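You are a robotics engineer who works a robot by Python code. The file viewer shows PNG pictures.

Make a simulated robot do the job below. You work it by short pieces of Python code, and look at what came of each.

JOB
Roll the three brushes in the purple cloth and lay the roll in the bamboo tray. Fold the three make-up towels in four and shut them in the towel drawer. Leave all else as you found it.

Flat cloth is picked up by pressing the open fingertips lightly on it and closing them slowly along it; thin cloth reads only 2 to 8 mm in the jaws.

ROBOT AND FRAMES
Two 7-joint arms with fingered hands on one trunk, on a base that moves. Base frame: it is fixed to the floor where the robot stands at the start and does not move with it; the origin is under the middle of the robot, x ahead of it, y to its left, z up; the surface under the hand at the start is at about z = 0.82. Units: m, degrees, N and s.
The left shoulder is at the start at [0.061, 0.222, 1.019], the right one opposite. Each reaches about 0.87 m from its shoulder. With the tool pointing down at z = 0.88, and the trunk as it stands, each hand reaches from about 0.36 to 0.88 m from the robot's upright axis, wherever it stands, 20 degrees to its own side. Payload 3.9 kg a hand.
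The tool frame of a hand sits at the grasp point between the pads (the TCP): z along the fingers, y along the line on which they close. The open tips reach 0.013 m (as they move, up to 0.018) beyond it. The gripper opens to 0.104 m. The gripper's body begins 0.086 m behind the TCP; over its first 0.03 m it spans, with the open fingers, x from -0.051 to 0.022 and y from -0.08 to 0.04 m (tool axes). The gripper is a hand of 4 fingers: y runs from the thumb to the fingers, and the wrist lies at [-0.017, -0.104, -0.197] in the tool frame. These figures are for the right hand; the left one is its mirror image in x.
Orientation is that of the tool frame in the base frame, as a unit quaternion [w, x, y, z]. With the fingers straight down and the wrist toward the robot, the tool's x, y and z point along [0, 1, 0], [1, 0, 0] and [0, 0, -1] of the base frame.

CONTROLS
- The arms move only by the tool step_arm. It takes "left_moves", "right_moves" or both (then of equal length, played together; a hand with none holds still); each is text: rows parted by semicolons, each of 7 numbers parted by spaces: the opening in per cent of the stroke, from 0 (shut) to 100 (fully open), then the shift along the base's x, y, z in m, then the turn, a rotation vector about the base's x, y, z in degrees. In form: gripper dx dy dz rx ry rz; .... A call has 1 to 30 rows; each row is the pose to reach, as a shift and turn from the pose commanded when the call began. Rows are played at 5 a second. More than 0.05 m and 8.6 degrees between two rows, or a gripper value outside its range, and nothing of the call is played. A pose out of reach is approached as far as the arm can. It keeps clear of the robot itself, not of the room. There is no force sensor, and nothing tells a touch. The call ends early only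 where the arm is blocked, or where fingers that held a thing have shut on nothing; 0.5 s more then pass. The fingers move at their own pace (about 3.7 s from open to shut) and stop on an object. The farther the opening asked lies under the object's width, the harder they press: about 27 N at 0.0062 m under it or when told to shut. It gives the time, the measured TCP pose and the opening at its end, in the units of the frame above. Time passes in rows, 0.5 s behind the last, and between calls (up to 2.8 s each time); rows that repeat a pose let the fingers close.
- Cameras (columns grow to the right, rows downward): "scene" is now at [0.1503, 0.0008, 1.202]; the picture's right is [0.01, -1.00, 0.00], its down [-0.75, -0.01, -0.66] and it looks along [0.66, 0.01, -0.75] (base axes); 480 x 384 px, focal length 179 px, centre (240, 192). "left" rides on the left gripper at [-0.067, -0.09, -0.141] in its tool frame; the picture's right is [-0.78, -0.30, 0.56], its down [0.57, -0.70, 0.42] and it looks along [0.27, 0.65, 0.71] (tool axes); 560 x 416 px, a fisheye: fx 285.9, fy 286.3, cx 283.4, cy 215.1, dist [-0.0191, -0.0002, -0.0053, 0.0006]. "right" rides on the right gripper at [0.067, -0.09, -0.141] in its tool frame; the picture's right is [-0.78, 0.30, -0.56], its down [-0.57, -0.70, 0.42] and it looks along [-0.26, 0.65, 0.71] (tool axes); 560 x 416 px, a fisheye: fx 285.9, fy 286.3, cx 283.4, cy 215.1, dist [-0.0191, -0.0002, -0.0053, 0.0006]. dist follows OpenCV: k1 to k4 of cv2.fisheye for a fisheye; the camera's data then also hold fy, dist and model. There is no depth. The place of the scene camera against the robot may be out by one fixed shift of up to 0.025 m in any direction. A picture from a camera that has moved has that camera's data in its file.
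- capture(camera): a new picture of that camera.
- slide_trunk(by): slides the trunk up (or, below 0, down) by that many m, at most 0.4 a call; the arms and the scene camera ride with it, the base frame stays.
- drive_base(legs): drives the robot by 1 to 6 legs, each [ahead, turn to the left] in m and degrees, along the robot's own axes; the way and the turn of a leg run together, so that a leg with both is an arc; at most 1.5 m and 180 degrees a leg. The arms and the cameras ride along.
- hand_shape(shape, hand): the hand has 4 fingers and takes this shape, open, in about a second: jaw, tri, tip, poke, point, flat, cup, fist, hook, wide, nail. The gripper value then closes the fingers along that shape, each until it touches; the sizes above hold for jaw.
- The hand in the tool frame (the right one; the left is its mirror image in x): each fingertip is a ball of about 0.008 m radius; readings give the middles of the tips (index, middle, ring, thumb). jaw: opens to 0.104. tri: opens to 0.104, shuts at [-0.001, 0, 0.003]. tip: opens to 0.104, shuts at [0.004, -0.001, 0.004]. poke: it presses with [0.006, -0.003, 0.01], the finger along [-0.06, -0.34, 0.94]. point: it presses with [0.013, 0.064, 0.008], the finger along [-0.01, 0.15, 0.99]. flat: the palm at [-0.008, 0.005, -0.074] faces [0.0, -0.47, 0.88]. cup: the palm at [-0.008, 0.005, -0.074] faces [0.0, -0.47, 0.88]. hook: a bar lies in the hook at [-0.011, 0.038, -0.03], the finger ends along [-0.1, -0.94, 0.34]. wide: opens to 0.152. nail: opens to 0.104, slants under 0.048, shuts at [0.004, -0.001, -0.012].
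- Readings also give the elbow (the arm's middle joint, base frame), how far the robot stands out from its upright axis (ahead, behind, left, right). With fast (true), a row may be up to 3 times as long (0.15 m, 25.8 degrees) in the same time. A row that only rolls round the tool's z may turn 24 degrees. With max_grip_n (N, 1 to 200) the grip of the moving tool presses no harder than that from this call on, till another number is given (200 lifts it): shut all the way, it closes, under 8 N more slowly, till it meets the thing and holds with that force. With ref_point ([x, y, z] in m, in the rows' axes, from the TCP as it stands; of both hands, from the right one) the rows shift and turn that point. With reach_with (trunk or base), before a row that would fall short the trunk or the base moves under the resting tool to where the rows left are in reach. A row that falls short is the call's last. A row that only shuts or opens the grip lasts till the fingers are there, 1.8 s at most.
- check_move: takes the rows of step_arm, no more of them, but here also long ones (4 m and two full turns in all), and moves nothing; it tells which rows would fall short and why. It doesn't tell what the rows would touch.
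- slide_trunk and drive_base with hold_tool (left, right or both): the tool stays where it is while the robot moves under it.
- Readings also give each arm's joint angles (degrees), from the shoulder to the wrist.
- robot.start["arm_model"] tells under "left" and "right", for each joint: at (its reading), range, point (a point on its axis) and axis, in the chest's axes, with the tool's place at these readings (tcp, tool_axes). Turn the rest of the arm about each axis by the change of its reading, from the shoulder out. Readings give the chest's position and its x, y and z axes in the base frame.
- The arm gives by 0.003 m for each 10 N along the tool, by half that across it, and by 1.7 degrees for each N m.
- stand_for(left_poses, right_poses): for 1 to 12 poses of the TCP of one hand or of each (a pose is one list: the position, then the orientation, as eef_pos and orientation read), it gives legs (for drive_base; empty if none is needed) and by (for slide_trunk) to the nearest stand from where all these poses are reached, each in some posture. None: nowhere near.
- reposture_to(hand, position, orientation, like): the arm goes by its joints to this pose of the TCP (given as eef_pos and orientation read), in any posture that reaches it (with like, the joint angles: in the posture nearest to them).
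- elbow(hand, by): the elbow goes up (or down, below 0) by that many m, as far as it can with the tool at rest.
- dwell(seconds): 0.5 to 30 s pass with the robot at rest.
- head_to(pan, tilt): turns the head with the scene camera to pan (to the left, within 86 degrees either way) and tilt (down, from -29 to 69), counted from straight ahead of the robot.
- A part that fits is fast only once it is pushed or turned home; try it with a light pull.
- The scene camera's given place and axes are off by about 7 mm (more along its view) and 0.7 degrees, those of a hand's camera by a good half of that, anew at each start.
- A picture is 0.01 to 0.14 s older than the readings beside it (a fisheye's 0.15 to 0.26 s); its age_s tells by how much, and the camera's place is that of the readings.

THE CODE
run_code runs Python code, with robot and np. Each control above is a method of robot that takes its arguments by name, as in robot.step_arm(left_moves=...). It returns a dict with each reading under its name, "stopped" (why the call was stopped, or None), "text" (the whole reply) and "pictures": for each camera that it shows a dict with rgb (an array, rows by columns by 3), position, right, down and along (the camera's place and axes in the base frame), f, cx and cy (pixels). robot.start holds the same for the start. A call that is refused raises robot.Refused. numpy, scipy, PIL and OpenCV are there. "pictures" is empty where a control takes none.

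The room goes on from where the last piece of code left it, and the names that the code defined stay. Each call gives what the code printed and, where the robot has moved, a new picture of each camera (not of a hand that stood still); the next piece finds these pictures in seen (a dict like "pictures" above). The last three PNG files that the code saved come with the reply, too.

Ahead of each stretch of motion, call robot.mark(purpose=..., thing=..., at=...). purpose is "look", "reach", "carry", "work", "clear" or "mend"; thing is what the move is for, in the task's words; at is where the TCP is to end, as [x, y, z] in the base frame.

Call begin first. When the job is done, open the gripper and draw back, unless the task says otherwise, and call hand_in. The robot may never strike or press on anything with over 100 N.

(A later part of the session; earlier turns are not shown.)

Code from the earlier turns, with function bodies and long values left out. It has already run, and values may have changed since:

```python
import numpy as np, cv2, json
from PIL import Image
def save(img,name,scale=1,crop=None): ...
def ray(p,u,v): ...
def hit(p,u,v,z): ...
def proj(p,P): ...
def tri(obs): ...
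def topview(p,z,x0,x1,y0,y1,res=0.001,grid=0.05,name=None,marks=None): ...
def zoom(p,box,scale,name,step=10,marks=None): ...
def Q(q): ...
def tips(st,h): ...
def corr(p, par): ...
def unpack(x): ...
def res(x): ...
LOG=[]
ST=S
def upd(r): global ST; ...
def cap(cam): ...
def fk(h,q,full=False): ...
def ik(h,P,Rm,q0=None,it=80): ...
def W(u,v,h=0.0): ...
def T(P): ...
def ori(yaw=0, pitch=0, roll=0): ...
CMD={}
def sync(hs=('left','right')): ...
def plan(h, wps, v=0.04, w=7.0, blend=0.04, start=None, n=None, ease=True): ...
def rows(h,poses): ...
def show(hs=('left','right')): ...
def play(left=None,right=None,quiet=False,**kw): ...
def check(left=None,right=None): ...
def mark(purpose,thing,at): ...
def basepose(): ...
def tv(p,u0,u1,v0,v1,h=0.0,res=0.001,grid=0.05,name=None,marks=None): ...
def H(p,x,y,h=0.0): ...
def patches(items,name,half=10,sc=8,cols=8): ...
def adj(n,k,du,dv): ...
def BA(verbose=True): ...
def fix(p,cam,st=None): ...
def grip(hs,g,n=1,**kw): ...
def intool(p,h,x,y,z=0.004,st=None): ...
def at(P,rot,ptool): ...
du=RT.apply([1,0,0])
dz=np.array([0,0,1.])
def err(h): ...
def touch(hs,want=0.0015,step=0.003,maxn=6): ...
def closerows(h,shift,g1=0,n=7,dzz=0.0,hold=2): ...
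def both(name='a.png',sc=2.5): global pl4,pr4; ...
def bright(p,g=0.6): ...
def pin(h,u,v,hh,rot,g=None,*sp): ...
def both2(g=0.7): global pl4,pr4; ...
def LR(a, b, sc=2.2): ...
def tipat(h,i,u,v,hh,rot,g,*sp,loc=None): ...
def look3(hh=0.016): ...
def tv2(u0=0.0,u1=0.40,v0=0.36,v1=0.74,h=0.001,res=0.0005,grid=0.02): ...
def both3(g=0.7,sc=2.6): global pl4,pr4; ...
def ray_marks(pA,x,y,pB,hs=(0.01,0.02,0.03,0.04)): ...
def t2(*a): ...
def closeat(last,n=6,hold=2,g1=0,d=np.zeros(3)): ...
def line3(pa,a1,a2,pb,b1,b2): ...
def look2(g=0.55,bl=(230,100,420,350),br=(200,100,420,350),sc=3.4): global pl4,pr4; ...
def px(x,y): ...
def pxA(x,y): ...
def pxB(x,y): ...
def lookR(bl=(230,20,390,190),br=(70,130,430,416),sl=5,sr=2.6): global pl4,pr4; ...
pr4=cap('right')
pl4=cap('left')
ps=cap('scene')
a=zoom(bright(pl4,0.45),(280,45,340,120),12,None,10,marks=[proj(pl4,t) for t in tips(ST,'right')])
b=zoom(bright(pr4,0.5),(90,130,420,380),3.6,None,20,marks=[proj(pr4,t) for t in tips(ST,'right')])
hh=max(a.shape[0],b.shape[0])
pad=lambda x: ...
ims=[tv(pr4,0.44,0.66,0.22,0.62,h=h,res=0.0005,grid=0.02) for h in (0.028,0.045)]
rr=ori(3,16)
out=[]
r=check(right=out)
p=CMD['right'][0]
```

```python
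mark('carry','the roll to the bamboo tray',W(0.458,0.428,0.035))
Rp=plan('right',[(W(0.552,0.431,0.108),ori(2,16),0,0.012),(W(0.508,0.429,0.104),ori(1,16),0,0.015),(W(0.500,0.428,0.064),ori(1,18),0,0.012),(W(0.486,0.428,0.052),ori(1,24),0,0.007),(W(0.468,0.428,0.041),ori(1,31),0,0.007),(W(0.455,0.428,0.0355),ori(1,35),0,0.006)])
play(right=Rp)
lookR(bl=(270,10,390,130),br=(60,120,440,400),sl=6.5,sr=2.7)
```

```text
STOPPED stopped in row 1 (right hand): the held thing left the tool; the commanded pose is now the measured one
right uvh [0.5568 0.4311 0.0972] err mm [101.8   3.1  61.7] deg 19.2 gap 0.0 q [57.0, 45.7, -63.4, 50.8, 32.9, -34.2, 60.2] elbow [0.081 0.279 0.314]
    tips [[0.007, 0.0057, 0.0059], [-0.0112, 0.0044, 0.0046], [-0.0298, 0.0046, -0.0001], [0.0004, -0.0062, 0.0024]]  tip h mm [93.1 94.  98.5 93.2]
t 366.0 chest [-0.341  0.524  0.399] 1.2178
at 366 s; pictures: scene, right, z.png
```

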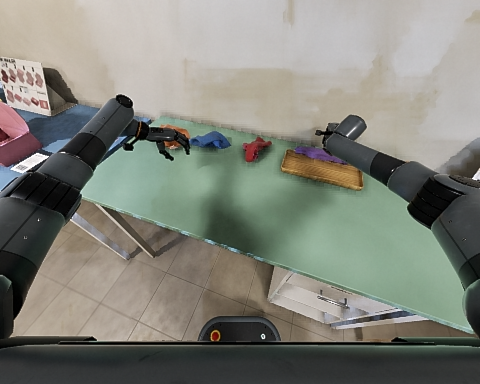

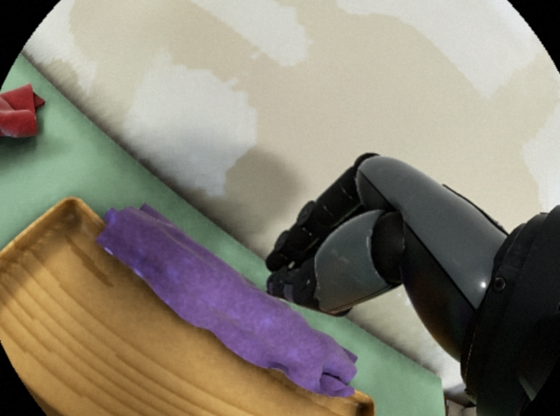

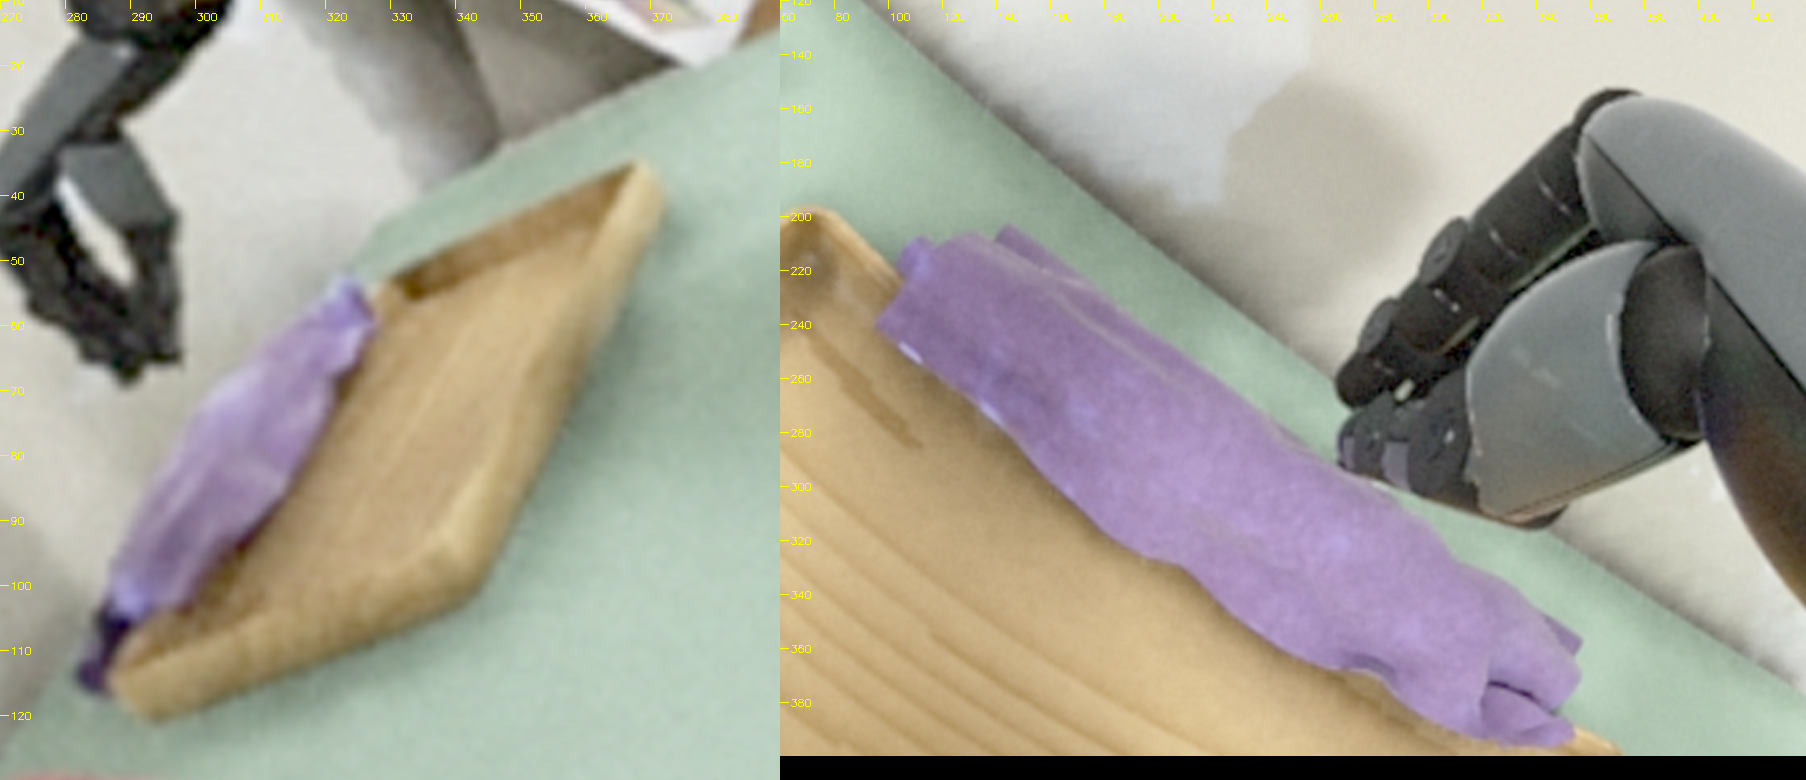

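```python
prC=pr4; plC=pl4
sync(); mark('mend','the roll',W(0.57,0.43,0.075))
r=upd(robot.drive_base(legs=[[0,15]],hold_tool='right')); print(r['stopped'],basepose()); sync()
Rp=plan('right',[(W(0.572,0.428,0.078),ori(2,6),42)],v=0.01)
r=check(right=Rp+[(W(0.585,0.428,0.022),ori(2,6),42)])
play(right=Rp)
pr4=cap('right'); ps=cap('scene')
a=zoom(bright(prC,0.5),(70,170,400,416),2.7,None,20); b=zoom(bright(pr4,0.5),(70,170,400,416),2.7,None,20,marks=[proj(pr4,t) for t in tips(ST,'right')])
Image.fromarray(np.hstack([a,b])).save('z.png')
ims=[tv(p,0.46,0.68,0.22,0.62,h=0.028,res=0.0005,grid=0.02) for p in (prC,pr4)]
Image.fromarray(np.hstack(ims)).save('t0.png')
```

```text
None (np.float64(-0.3407786253073874), np.float64(0.523517343106804), np.float64(34.25711474251966))
check: every row is in reach
right fingertips at the last pose, as now bent (base frame): [[1.037, 0.156, 0.838], [1.034, 0.138, 0.837], [1.031, 0.12, 0.841], [1.025, 0.151, 0.837]]
right uvh [0.5719 0.4282 0.0779] err mm [-0.1  0.2 -0.1] deg 0.2 gap 0.0386 q [47.4, 64.1, -58.5, 54.8, 52.8, -38.3, 50.3] elbow [0.121 0.297 0.335]
    tips [[0.0092, 0.0282, 0.0045], [-0.0112, 0.029, 0.0038], [-0.0314, 0.0286, 0.0002], [0.0002, -0.0287, 0.0022]]  tip h mm [76.5 77.2 80.7 72.6]
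t 371.6 chest [-0.341  0.524  0.4  ] 1.2186
at 372 s; pictures: scene, right, left, z.png, t0.png
```

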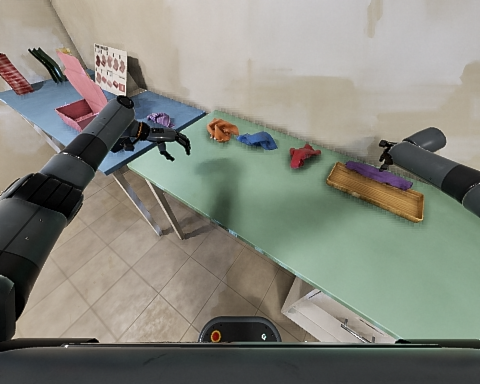

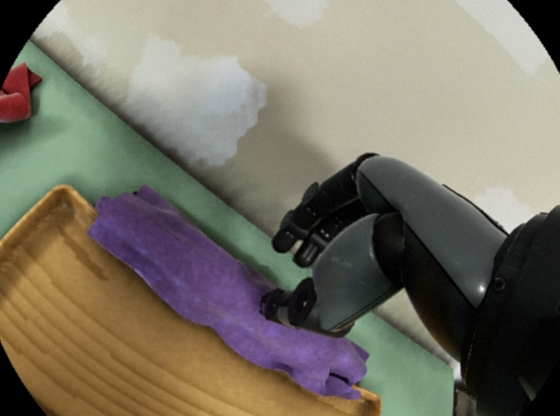

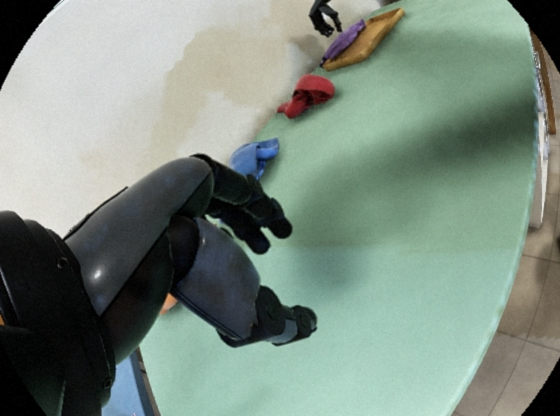

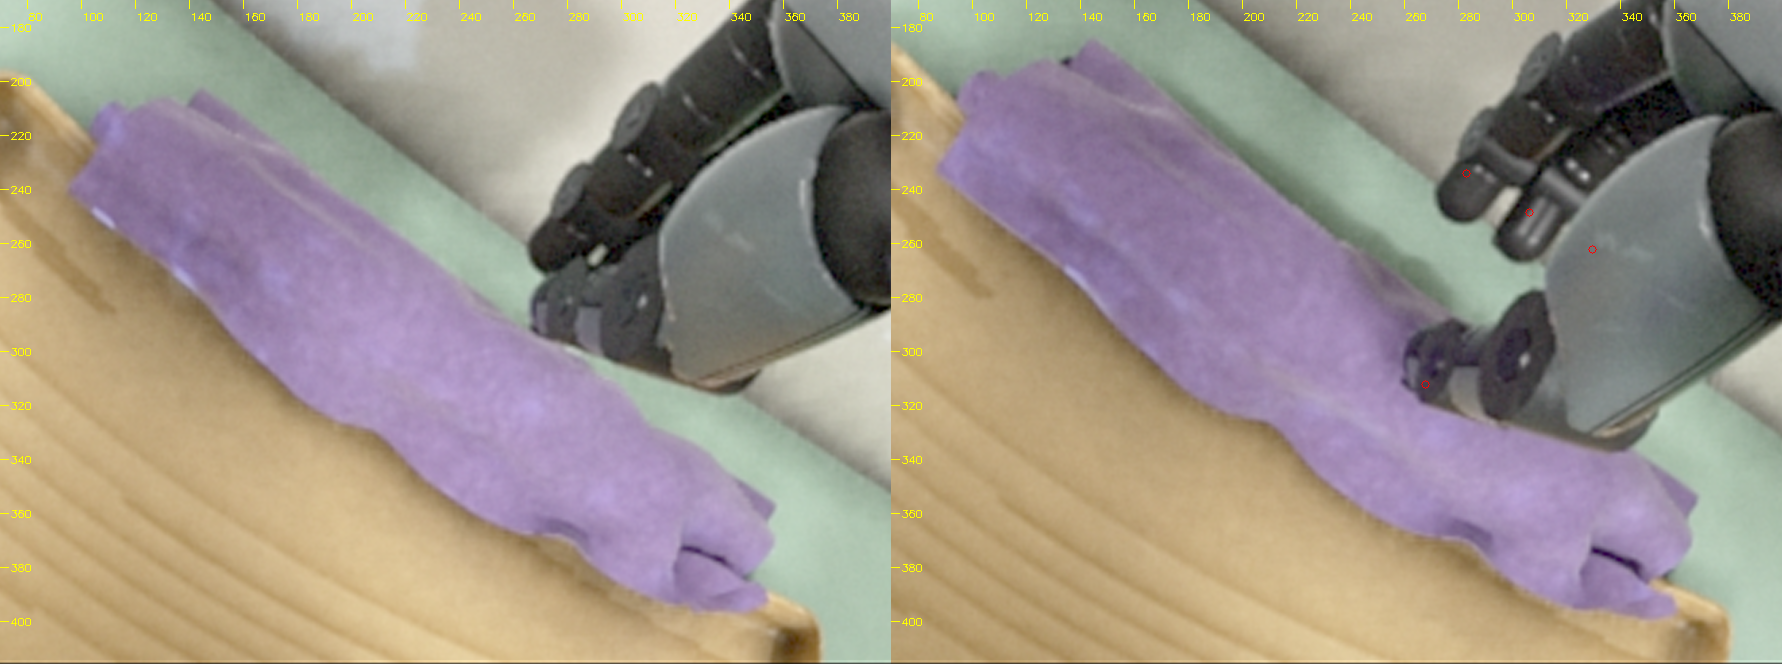

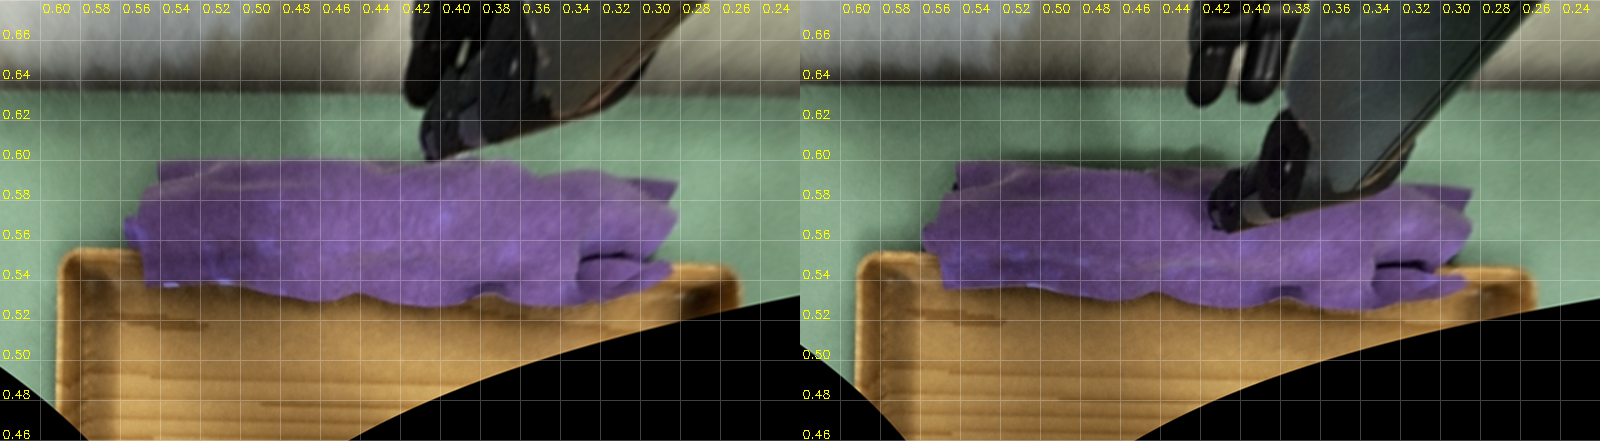

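```python
pl4=cap('left')
a=zoom(bright(ps,0.7),(320,150,430,225),9,None,10); b=zoom(bright(plC,0.5),(275,45,335,120),9,None,10)
Image.fromarray(np.hstack([a,b])).save('z3.png')
old=[p for (c,p,s) in LOG if c=='right' and abs(s['time_s']-359.1)<0.3][0]; old=fix(old,'right')
old2=[p for (c,p,s) in LOG if c=='right' and abs(s['time_s']-356.3)<0.3][0]; old2=fix(old2,'right')
print('rim FL',t2((old,79,153),(pr4,64,185)),t2((old2,96,143),(pr4,64,185)),t2((old,79,153),(prC,70,198)))
print('rim FR',t2((old,410,386),(pr4,378,396)))
print('far fold L',t2((prC,144,203),(pr4,144,185)),t2((pr4,144,185),(plC,283,115)))
print('ridge L',t2((prC,128,206),(pr4,126,192)),t2((pr4,126,192),(plC,286,104)))
print('far fold R',t2((prC,356,358),(pr4,369,354)))
```

```text
rim FL (array([0.55  , 0.5862, 0.0303]), array([[ 0.1,  0.1],
       [-0.1, -0.1]])) (array([0.5632, 0.6034, 0.002 ]), array([[ 1.9,  1.7],
       [-2. , -1.4]])) (array([0.5455, 0.5836, 0.0348]), array([[-0.7, -0.2],
       [ 0.6,  0.1]]))
rim FR (array([0.542 , 0.2676, 0.0342]), array([[-0.4, -0.4],
       [ 0.4,  0.4]]))
far fold L (array([0.597 , 0.5412, 0.029 ]), array([[-0.1, -0.2],
       [ 0.2,  0.2]])) (array([0.5963, 0.5398, 0.0155]), array([[-2.7, 11.4],
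       [-3.8,  0. ]]))
ridge L (array([0.578 , 0.5465, 0.0343]), array([[ 0.4,  0.4],
       [-0.4, -0.5]])) (array([0.5654, 0.5393, 0.0381]), array([[-2.9, 13.4],
       [-3.9,  0.2]]))
far fold R (array([0.5816, 0.2899, 0.0333]), array([[-0.2, -0. ],
       [ 0.2,  0. ]]))
at 372 s; pictures: z3.png
```

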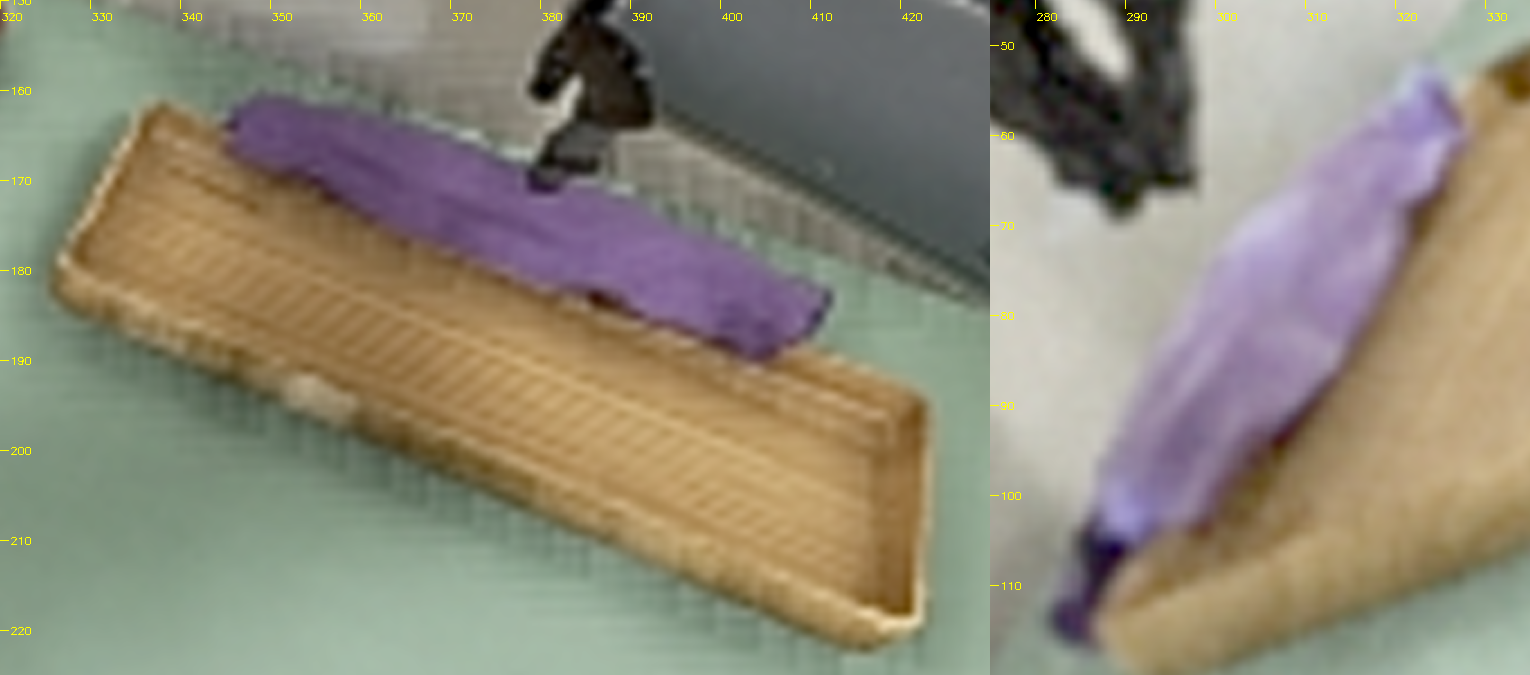

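```python
mark('mend','the roll',W(0.592,0.432,0.026))
rr=ori(1.5,2.5)
Rp=plan('right',[(W(0.591,0.432,0.066),rr,48,0.01),(W(0.592,0.432,0.042),rr,48,0.007),(W(0.593,0.432,0.029),rr,48,0.005)])
r=check(right=Rp)
if 'every row' in r['text']:
    play(right=Rp)
    pr4=cap('right'); zoom(bright(pr4,0.5),(50,100,440,416),3.2,'z.png',20,marks=[proj(pr4,t) for t in tips(ST,'right')])
```

```text
check: right hand would fall short: row 6, 7, 8, 9, 10 (row 6: the arm is stretched; short by 0.007 m and 0.0 degrees; the last pose is in reach with the trunk moved by -0.05 m; with reach_with the robot looks for a place from which the rows are in reach)
right fingertips at the last pose, as now bent (base frame): [[1.069, 0.157, 0.845], [1.067, 0.138, 0.845], [1.064, 0.117, 0.849], [1.011, 0.157, 0.844]]
at 372 s; pictures: scene
```

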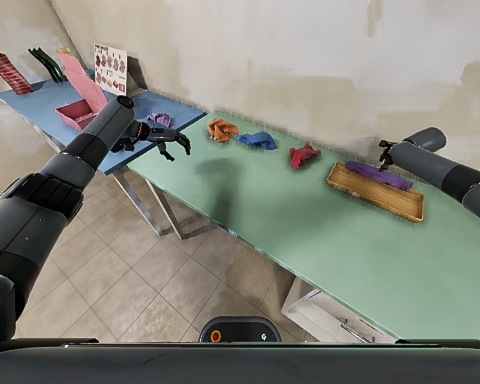

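```python
r=upd(robot.slide_trunk(by=-0.06,hold_tool='both')); print(r['stopped']); sync()
rr=ori(1.5,3)
Rp=plan('right',[(W(0.591,0.432,0.066),rr,48,0.01),(W(0.592,0.432,0.042),rr,48,0.007),(W(0.593,0.432,0.029),rr,48,0.005)])
r=check(right=Rp)
if 'every row' in r['text']:
    play(right=Rp)
    pr4=cap('right'); zoom(bright(pr4,0.5),(50,100,440,416),3.2,'z.png',20,marks=[proj(pr4,t) for t in tips(ST,'right')])
```

```text
None
check: every row is in reach
right fingertips at the last pose, as now bent (base frame): [[1.069, 0.158, 0.846], [1.067, 0.138, 0.846], [1.064, 0.117, 0.85], [1.009, 0.158, 0.844]]
right uvh [0.5913 0.432  0.0363] err mm [-1.7 -0.   7.3] deg 0.7 gap 0.0504 q [57.8, 54.4, -58.9, 34.0, 64.9, -42.0, 31.8] elbow [0.137 0.362 0.282]
    tips [[0.0104, 0.0317, 0.004], [-0.0101, 0.0316, 0.0044], [-0.0315, 0.0337, 0.0004], [-0.0002, -0.0349, 0.0024]]  tip h mm [33.6 33.2 37.2 32.5]
t 375.4 chest [-0.343  0.524  0.34 ] 1.1586
at 376 s; pictures: scene, right, z.png
```

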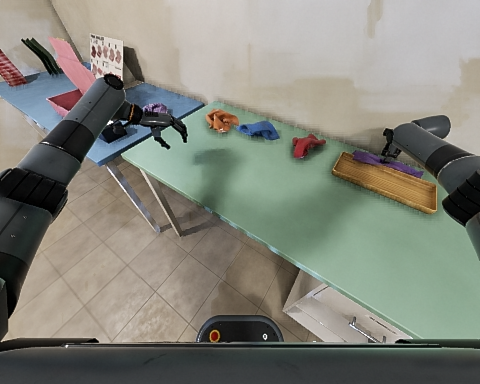

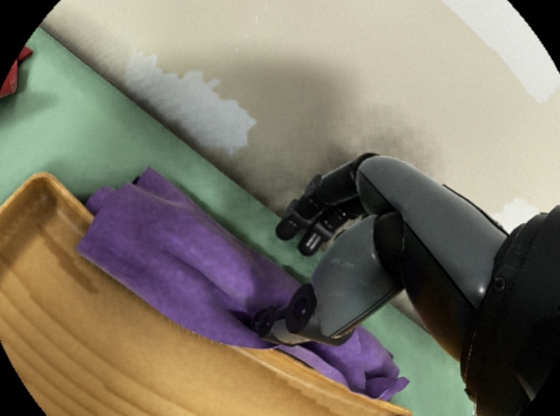

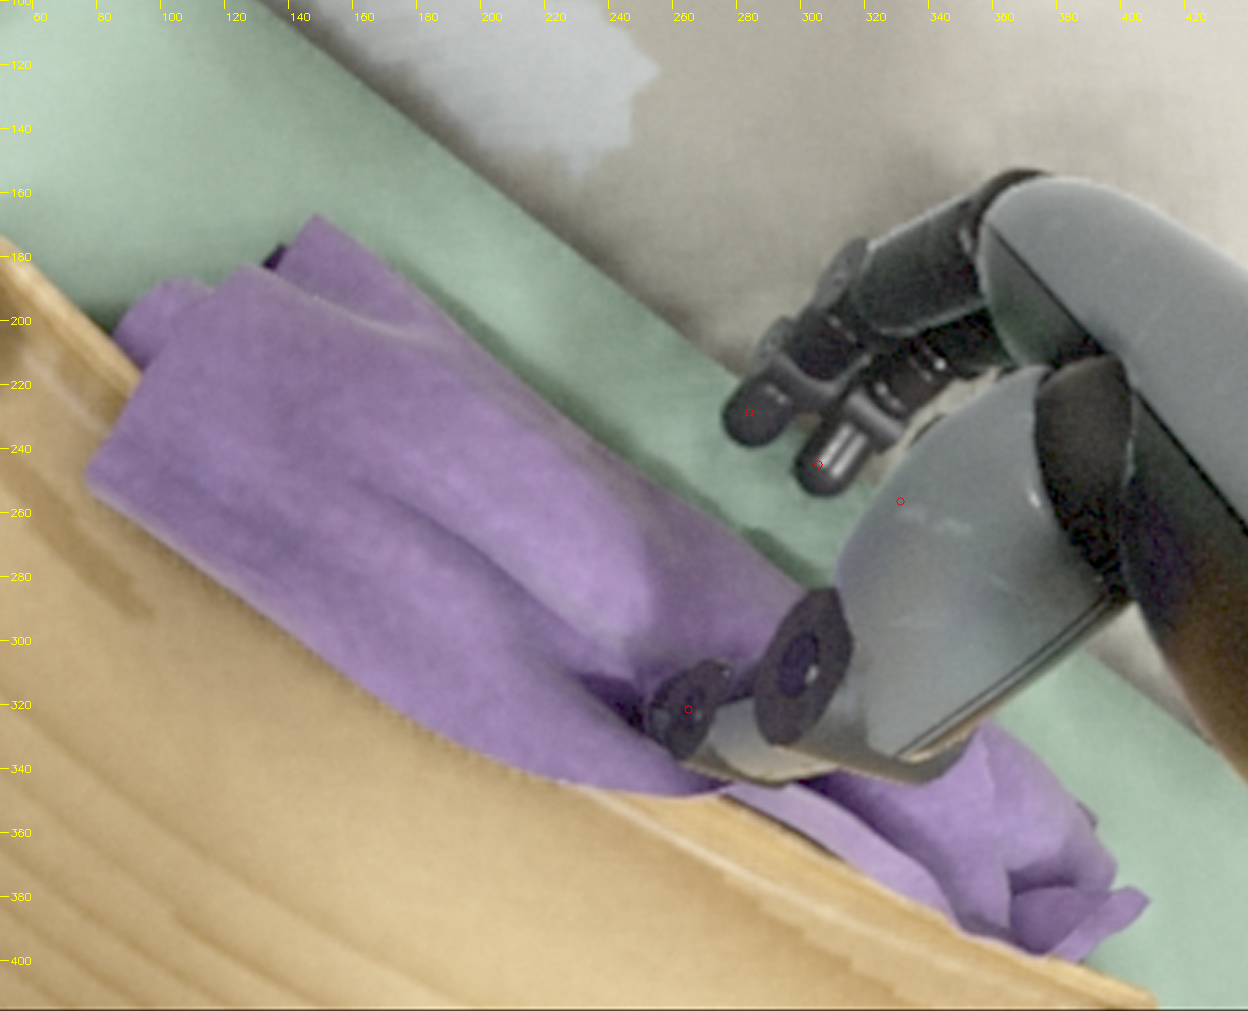

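```python
mark('mend','the roll',W(0.571,0.432,0.025))
Rp=[(W(0.592,0.432,0.0345),rr,48),(W(0.591,0.432,0.0378),rr,48)]
Rp+=plan('right',[(W(0.580,0.432,0.0372),rr,48,0.004),(W(0.572,0.432,0.032),rr,48,0.004),(W(0.571,0.432,0.0265),rr,48,0.004)],start=Rp[-1])
play(right=Rp)
pr4=cap('right'); zoom(bright(pr4,0.5),(30,100,440,416),3.2,'z.png',20,marks=[proj(pr4,t) for t in tips(ST,'right')])
tv(bright(pr4,0.6),0.46,0.68,0.22,0.62,h=0.032,res=0.0004,grid=0.02,name='t0.png')
```

```text
right uvh [0.5703 0.432  0.0269] err mm [-0.7  0.   0.4] deg 0.4 gap 0.0504 q [50.4, 62.5, -57.7, 51.5, 58.1, -42.9, 44.1] elbow [0.126 0.311 0.279]
    tips [[0.0104, 0.0317, 0.004], [-0.0101, 0.0316, 0.0044], [-0.0315, 0.0337, 0.0004], [0.0001, -0.0353, 0.0031]]  tip h mm [24.3 23.9 28.  22.2]
t 378.5 chest [-0.341  0.523  0.34 ] 1.1587
at 379 s; pictures: scene, right, z.png, t0.png
```

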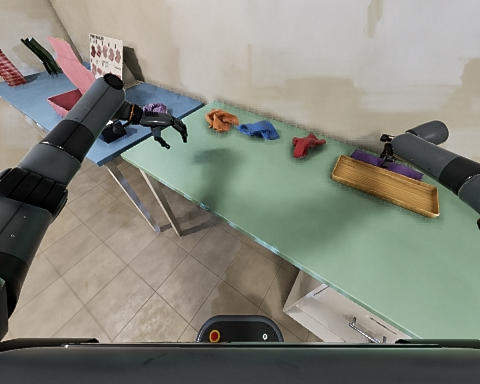

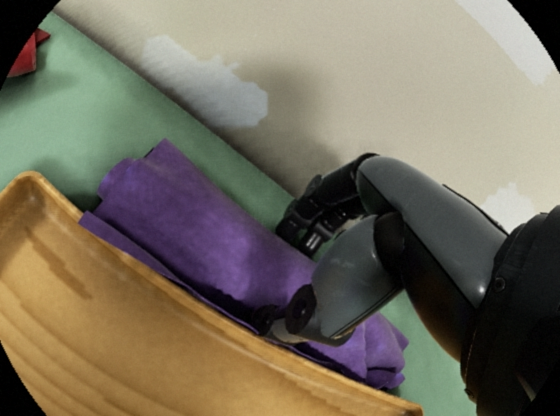

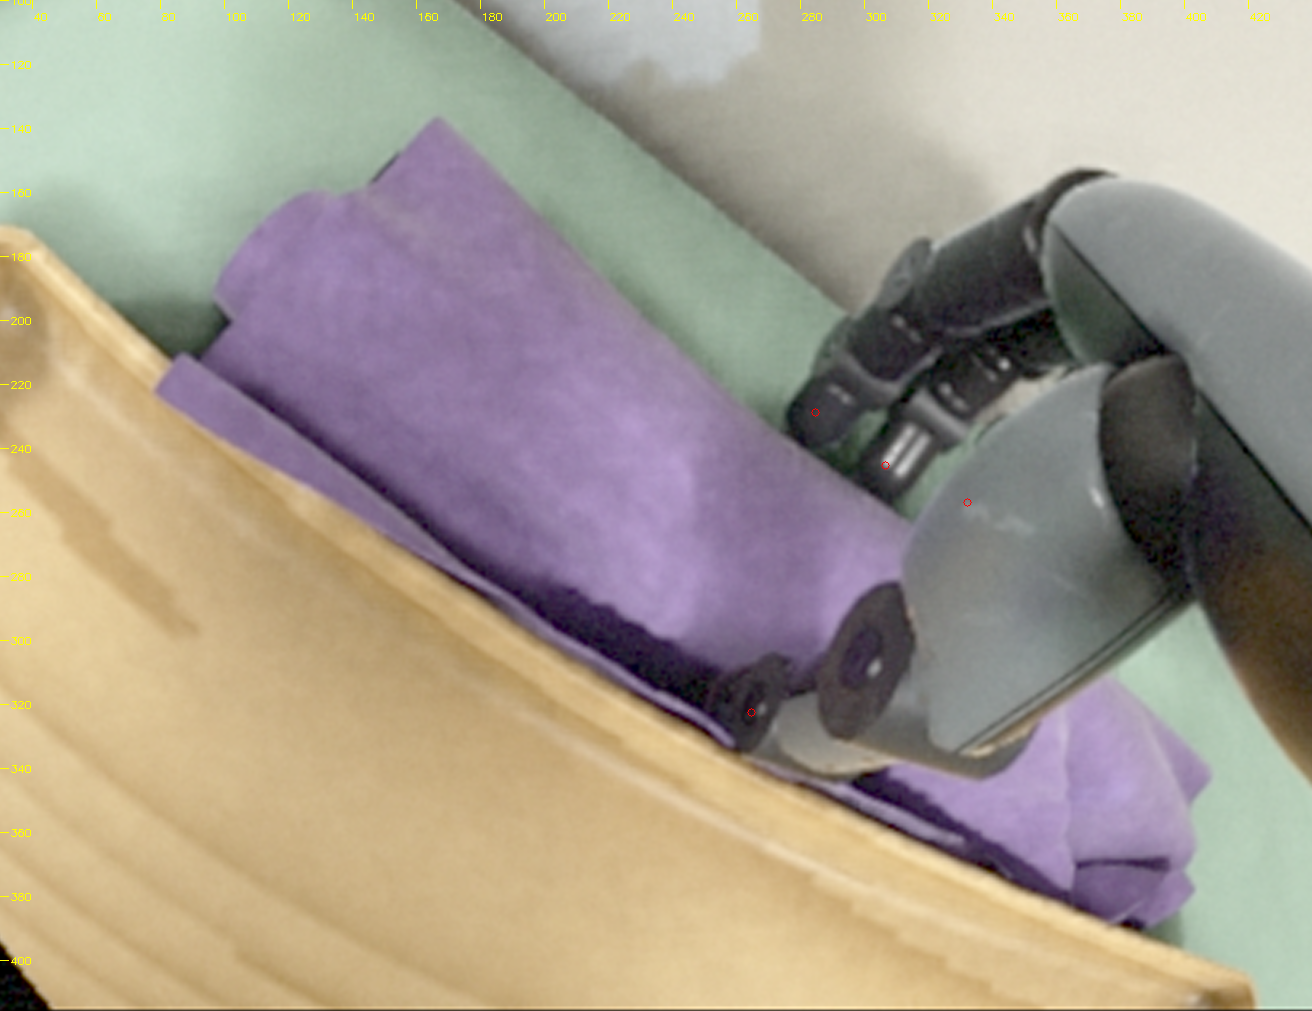

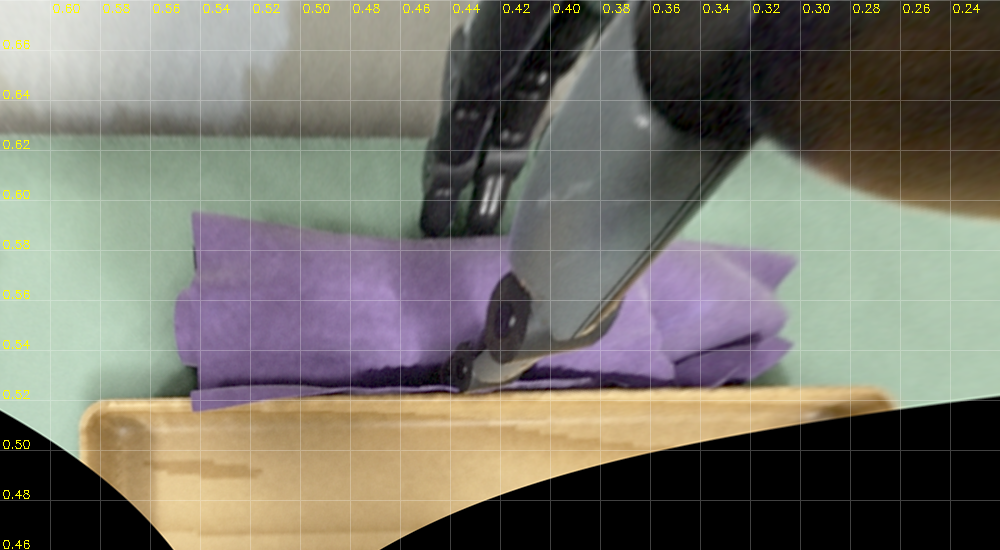

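```python
rr=ori(1.5,1.5)
play(right=plan('right',[(W(0.572,0.432,0.0215),rr,48,0.004)]))
p=CMD['right'][0]; e=err('right')[2]
if e>0.001: p=p+(e-0.0003)*dz
play(right=[(p,rr,g) for g in (43,37,31,25,19)],max_grip_n=13)
pr4=cap('right'); zoom(bright(pr4,0.5),(30,100,440,416),3.2,'z.png',20,marks=[proj(pr4,t) for t in tips(ST,'right')])
```

```text
right uvh [0.5714 0.4324 0.022 ] err mm [-0.6  0.4  0.5] deg 0.2 gap 0.0498 q [51.4, 60.8, -57.8, 48.4, 59.7, -43.4, 41.6] elbow [0.128 0.32  0.277]
    tips [[0.0104, 0.0317, 0.004], [-0.0101, 0.0316, 0.0044], [-0.0315, 0.0337, 0.0004], [0.0005, -0.0346, 0.0024]]  tip h mm [18.9 18.4 22.5 18.7]
t 380.7 chest [-0.341  0.523  0.34 ] 1.1588
right uvh [0.5715 0.4323 0.0227] err mm [-0.5  0.3  1.2] deg 0.2 gap 0.0292 q [51.5, 60.8, -57.8, 48.4, 59.8, -43.3, 41.5] elbow [0.128 0.32  0.278]
    tips [[0.0084, 0.0231, 0.0039], [-0.0107, 0.0228, 0.0036], [-0.0313, 0.0227, 0.0007], [-0.0001, -0.0191, 0.0012]]  tip h mm [19.5 19.8 22.7 21. ]
t 382.9 chest [-0.341  0.523  0.34 ] 1.1588
at 384 s; pictures: scene, right, z.png
```

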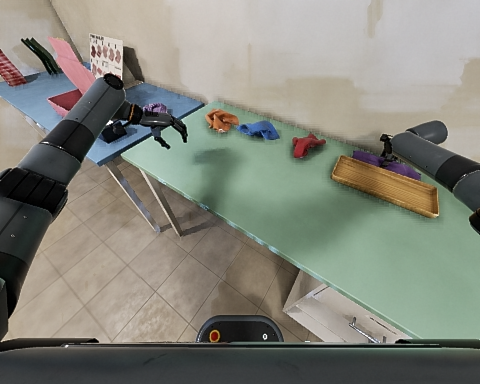

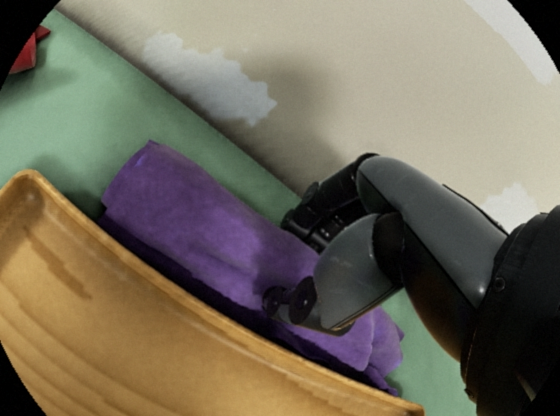

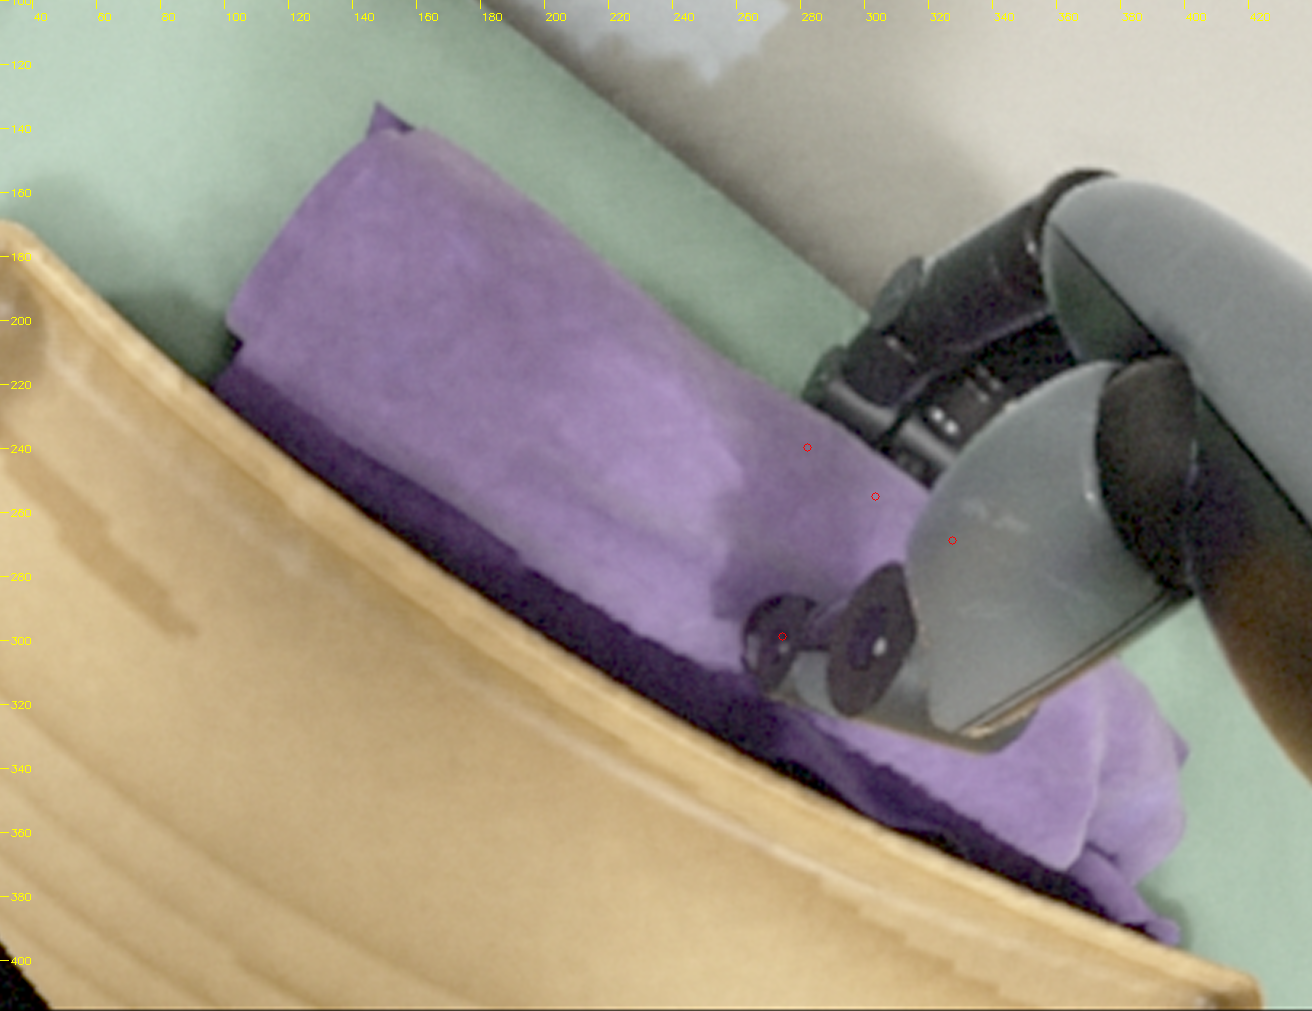

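```python
TH_=np.array(ST['right_fingertips'][3]); VT=0.429
mark('carry','the roll to the bamboo tray',W(0.468,0.43,0.031))
pts=[(0.553,0.036,3,0.008),(0.553,0.066,18,0.012),(0.530,0.063,32,0.012),(0.499,0.050,38,0.012),(0.481,0.034,38,0.010),(0.463,0.030,26,0.008),(0.448,0.029,12,0.008)]
Rp=plan('right',[tipat('right',3,u,VT+0.002,h,ori(1.5,pt),19,sp,loc=TH_) for u,h,pt,sp in pts])
r=check(right=Rp); print(len(Rp))
if 'every row' in r['text']:
    play(right=Rp,max_grip_n=12)
    pr4=cap('right'); zoom(bright(pr4,0.5),(0,80,440,416),3.0,'z.png',20,marks=[proj(pr4,t) for t in tips(ST,'right')])
```

```text
check: every row is in reach
right fingertips at the last pose, as now bent (base frame): [[0.938, 0.18, 0.854], [0.935, 0.16, 0.855], [0.931, 0.14, 0.858], [0.896, 0.176, 0.847]]
19
right uvh [0.4653 0.4325 0.0339] err mm [-1.1  0.9 -0.2] deg 0.4 gap 0.0271 q [24.3, 83.6, -48.8, 94.9, 27.1, -43.9, 84.3] elbow [0.067 0.195 0.306]
    tips [[0.0087, 0.0217, 0.0042], [-0.0107, 0.0209, 0.0025], [-0.0305, 0.0221, 0.0002], [-0.0001, -0.0191, 0.0012]]  tip h mm [34.3 35.7 38.1 28.8]
t 389.2 chest [-0.341  0.523  0.339] 1.1584
at 390 s; pictures: scene, right, z.png
```

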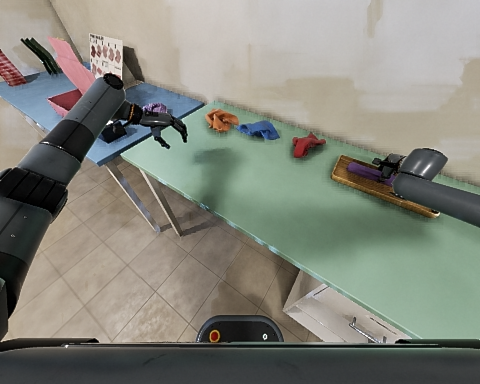

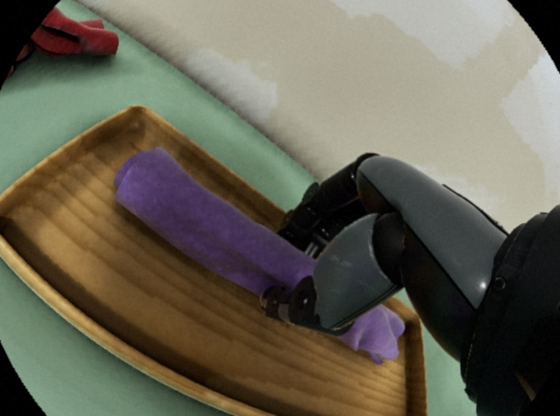

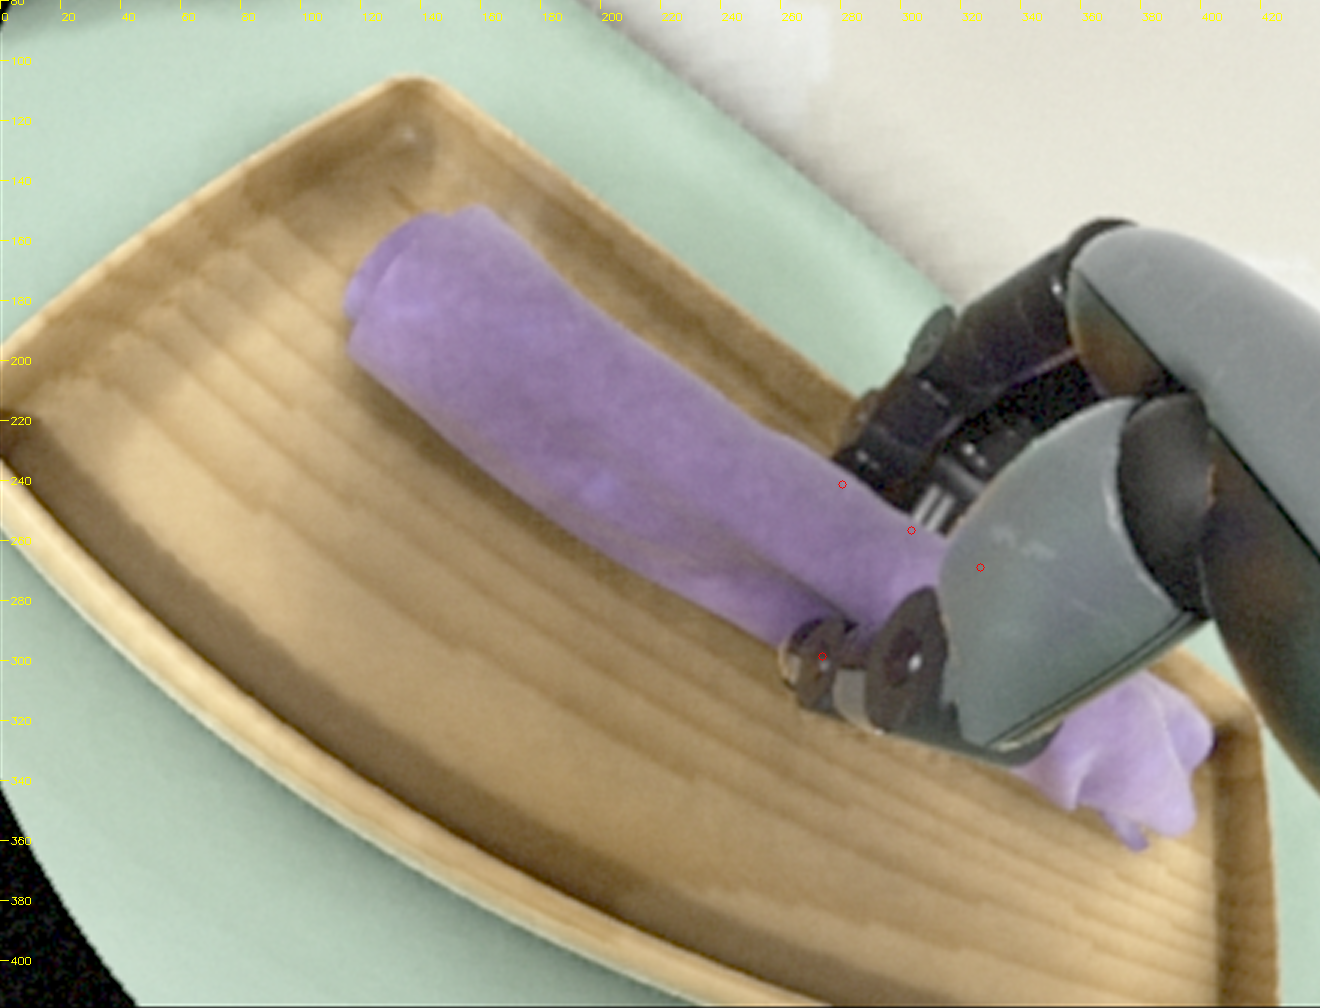

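```python
Rp=plan('right',[(W(0.458,0.432,0.0275),ori(1.5,4),19,0.004)])
play(right=Rp,quiet=True); print(err('right'))
if err('right')[2]<0.0008:
    play(right=[(CMD['right'][0]-0.003*dz-0.001*du,CMD['right'][1],19)],quiet=True); print(err('right'))
p,rr,_=CMD['right']; e=max(err('right')[2],0); p=p+e*dz
mark('clear','the roll',p+0.05*dz)
play(right=[(p+0.0005*dz,rr,30),(p+0.001*dz,rr,40),(p+0.002*dz,rr,50),(p+0.003*dz,rr,56)])
pr4=cap('right'); ps=cap('scene')
zoom(bright(pr4,0.5),(0,80,440,416),3.0,'z.png',20,marks=[proj(pr4,t) for t in tips(ST,'right')])
ims=[tv(pr4,0.32,0.60,0.2,0.64,h=0.031,res=0.0006,grid=0.02),tv(ps,0.32,0.60,0.2,0.64,h=0.026,res=0.0006,grid=0.02)]
Image.fromarray(np.hstack(ims)).save('t0.png'); print(T(tips(ST,'right')).round(4))
```

```text
[-0.0002 -0.0001  0.0014]
right uvh [0.4579 0.4325 0.0316] err mm [-0.1  0.5 -0.3] deg 0.2 gap 0.0571 q [29.1, 83.6, -50.2, 93.9, 41.6, -47.4, 73.7] elbow [0.075 0.202 0.312]
    tips [[0.0097, 0.0356, 0.0047], [-0.0107, 0.0364, 0.0039], [-0.0323, 0.0373, -0.0003], [0.0003, -0.0383, 0.003]]  tip h mm [29.4 30.3 34.6 25.9]
t 397.0 chest [-0.341  0.523  0.339] 1.1584
[[0.4935 0.4432 0.0294]
 [0.4948 0.4228 0.0303]
 [0.496  0.4012 0.0346]
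 [0.4199 0.4317 0.0259]]
at 398 s; pictures: scene, right, z.png, t0.png
```

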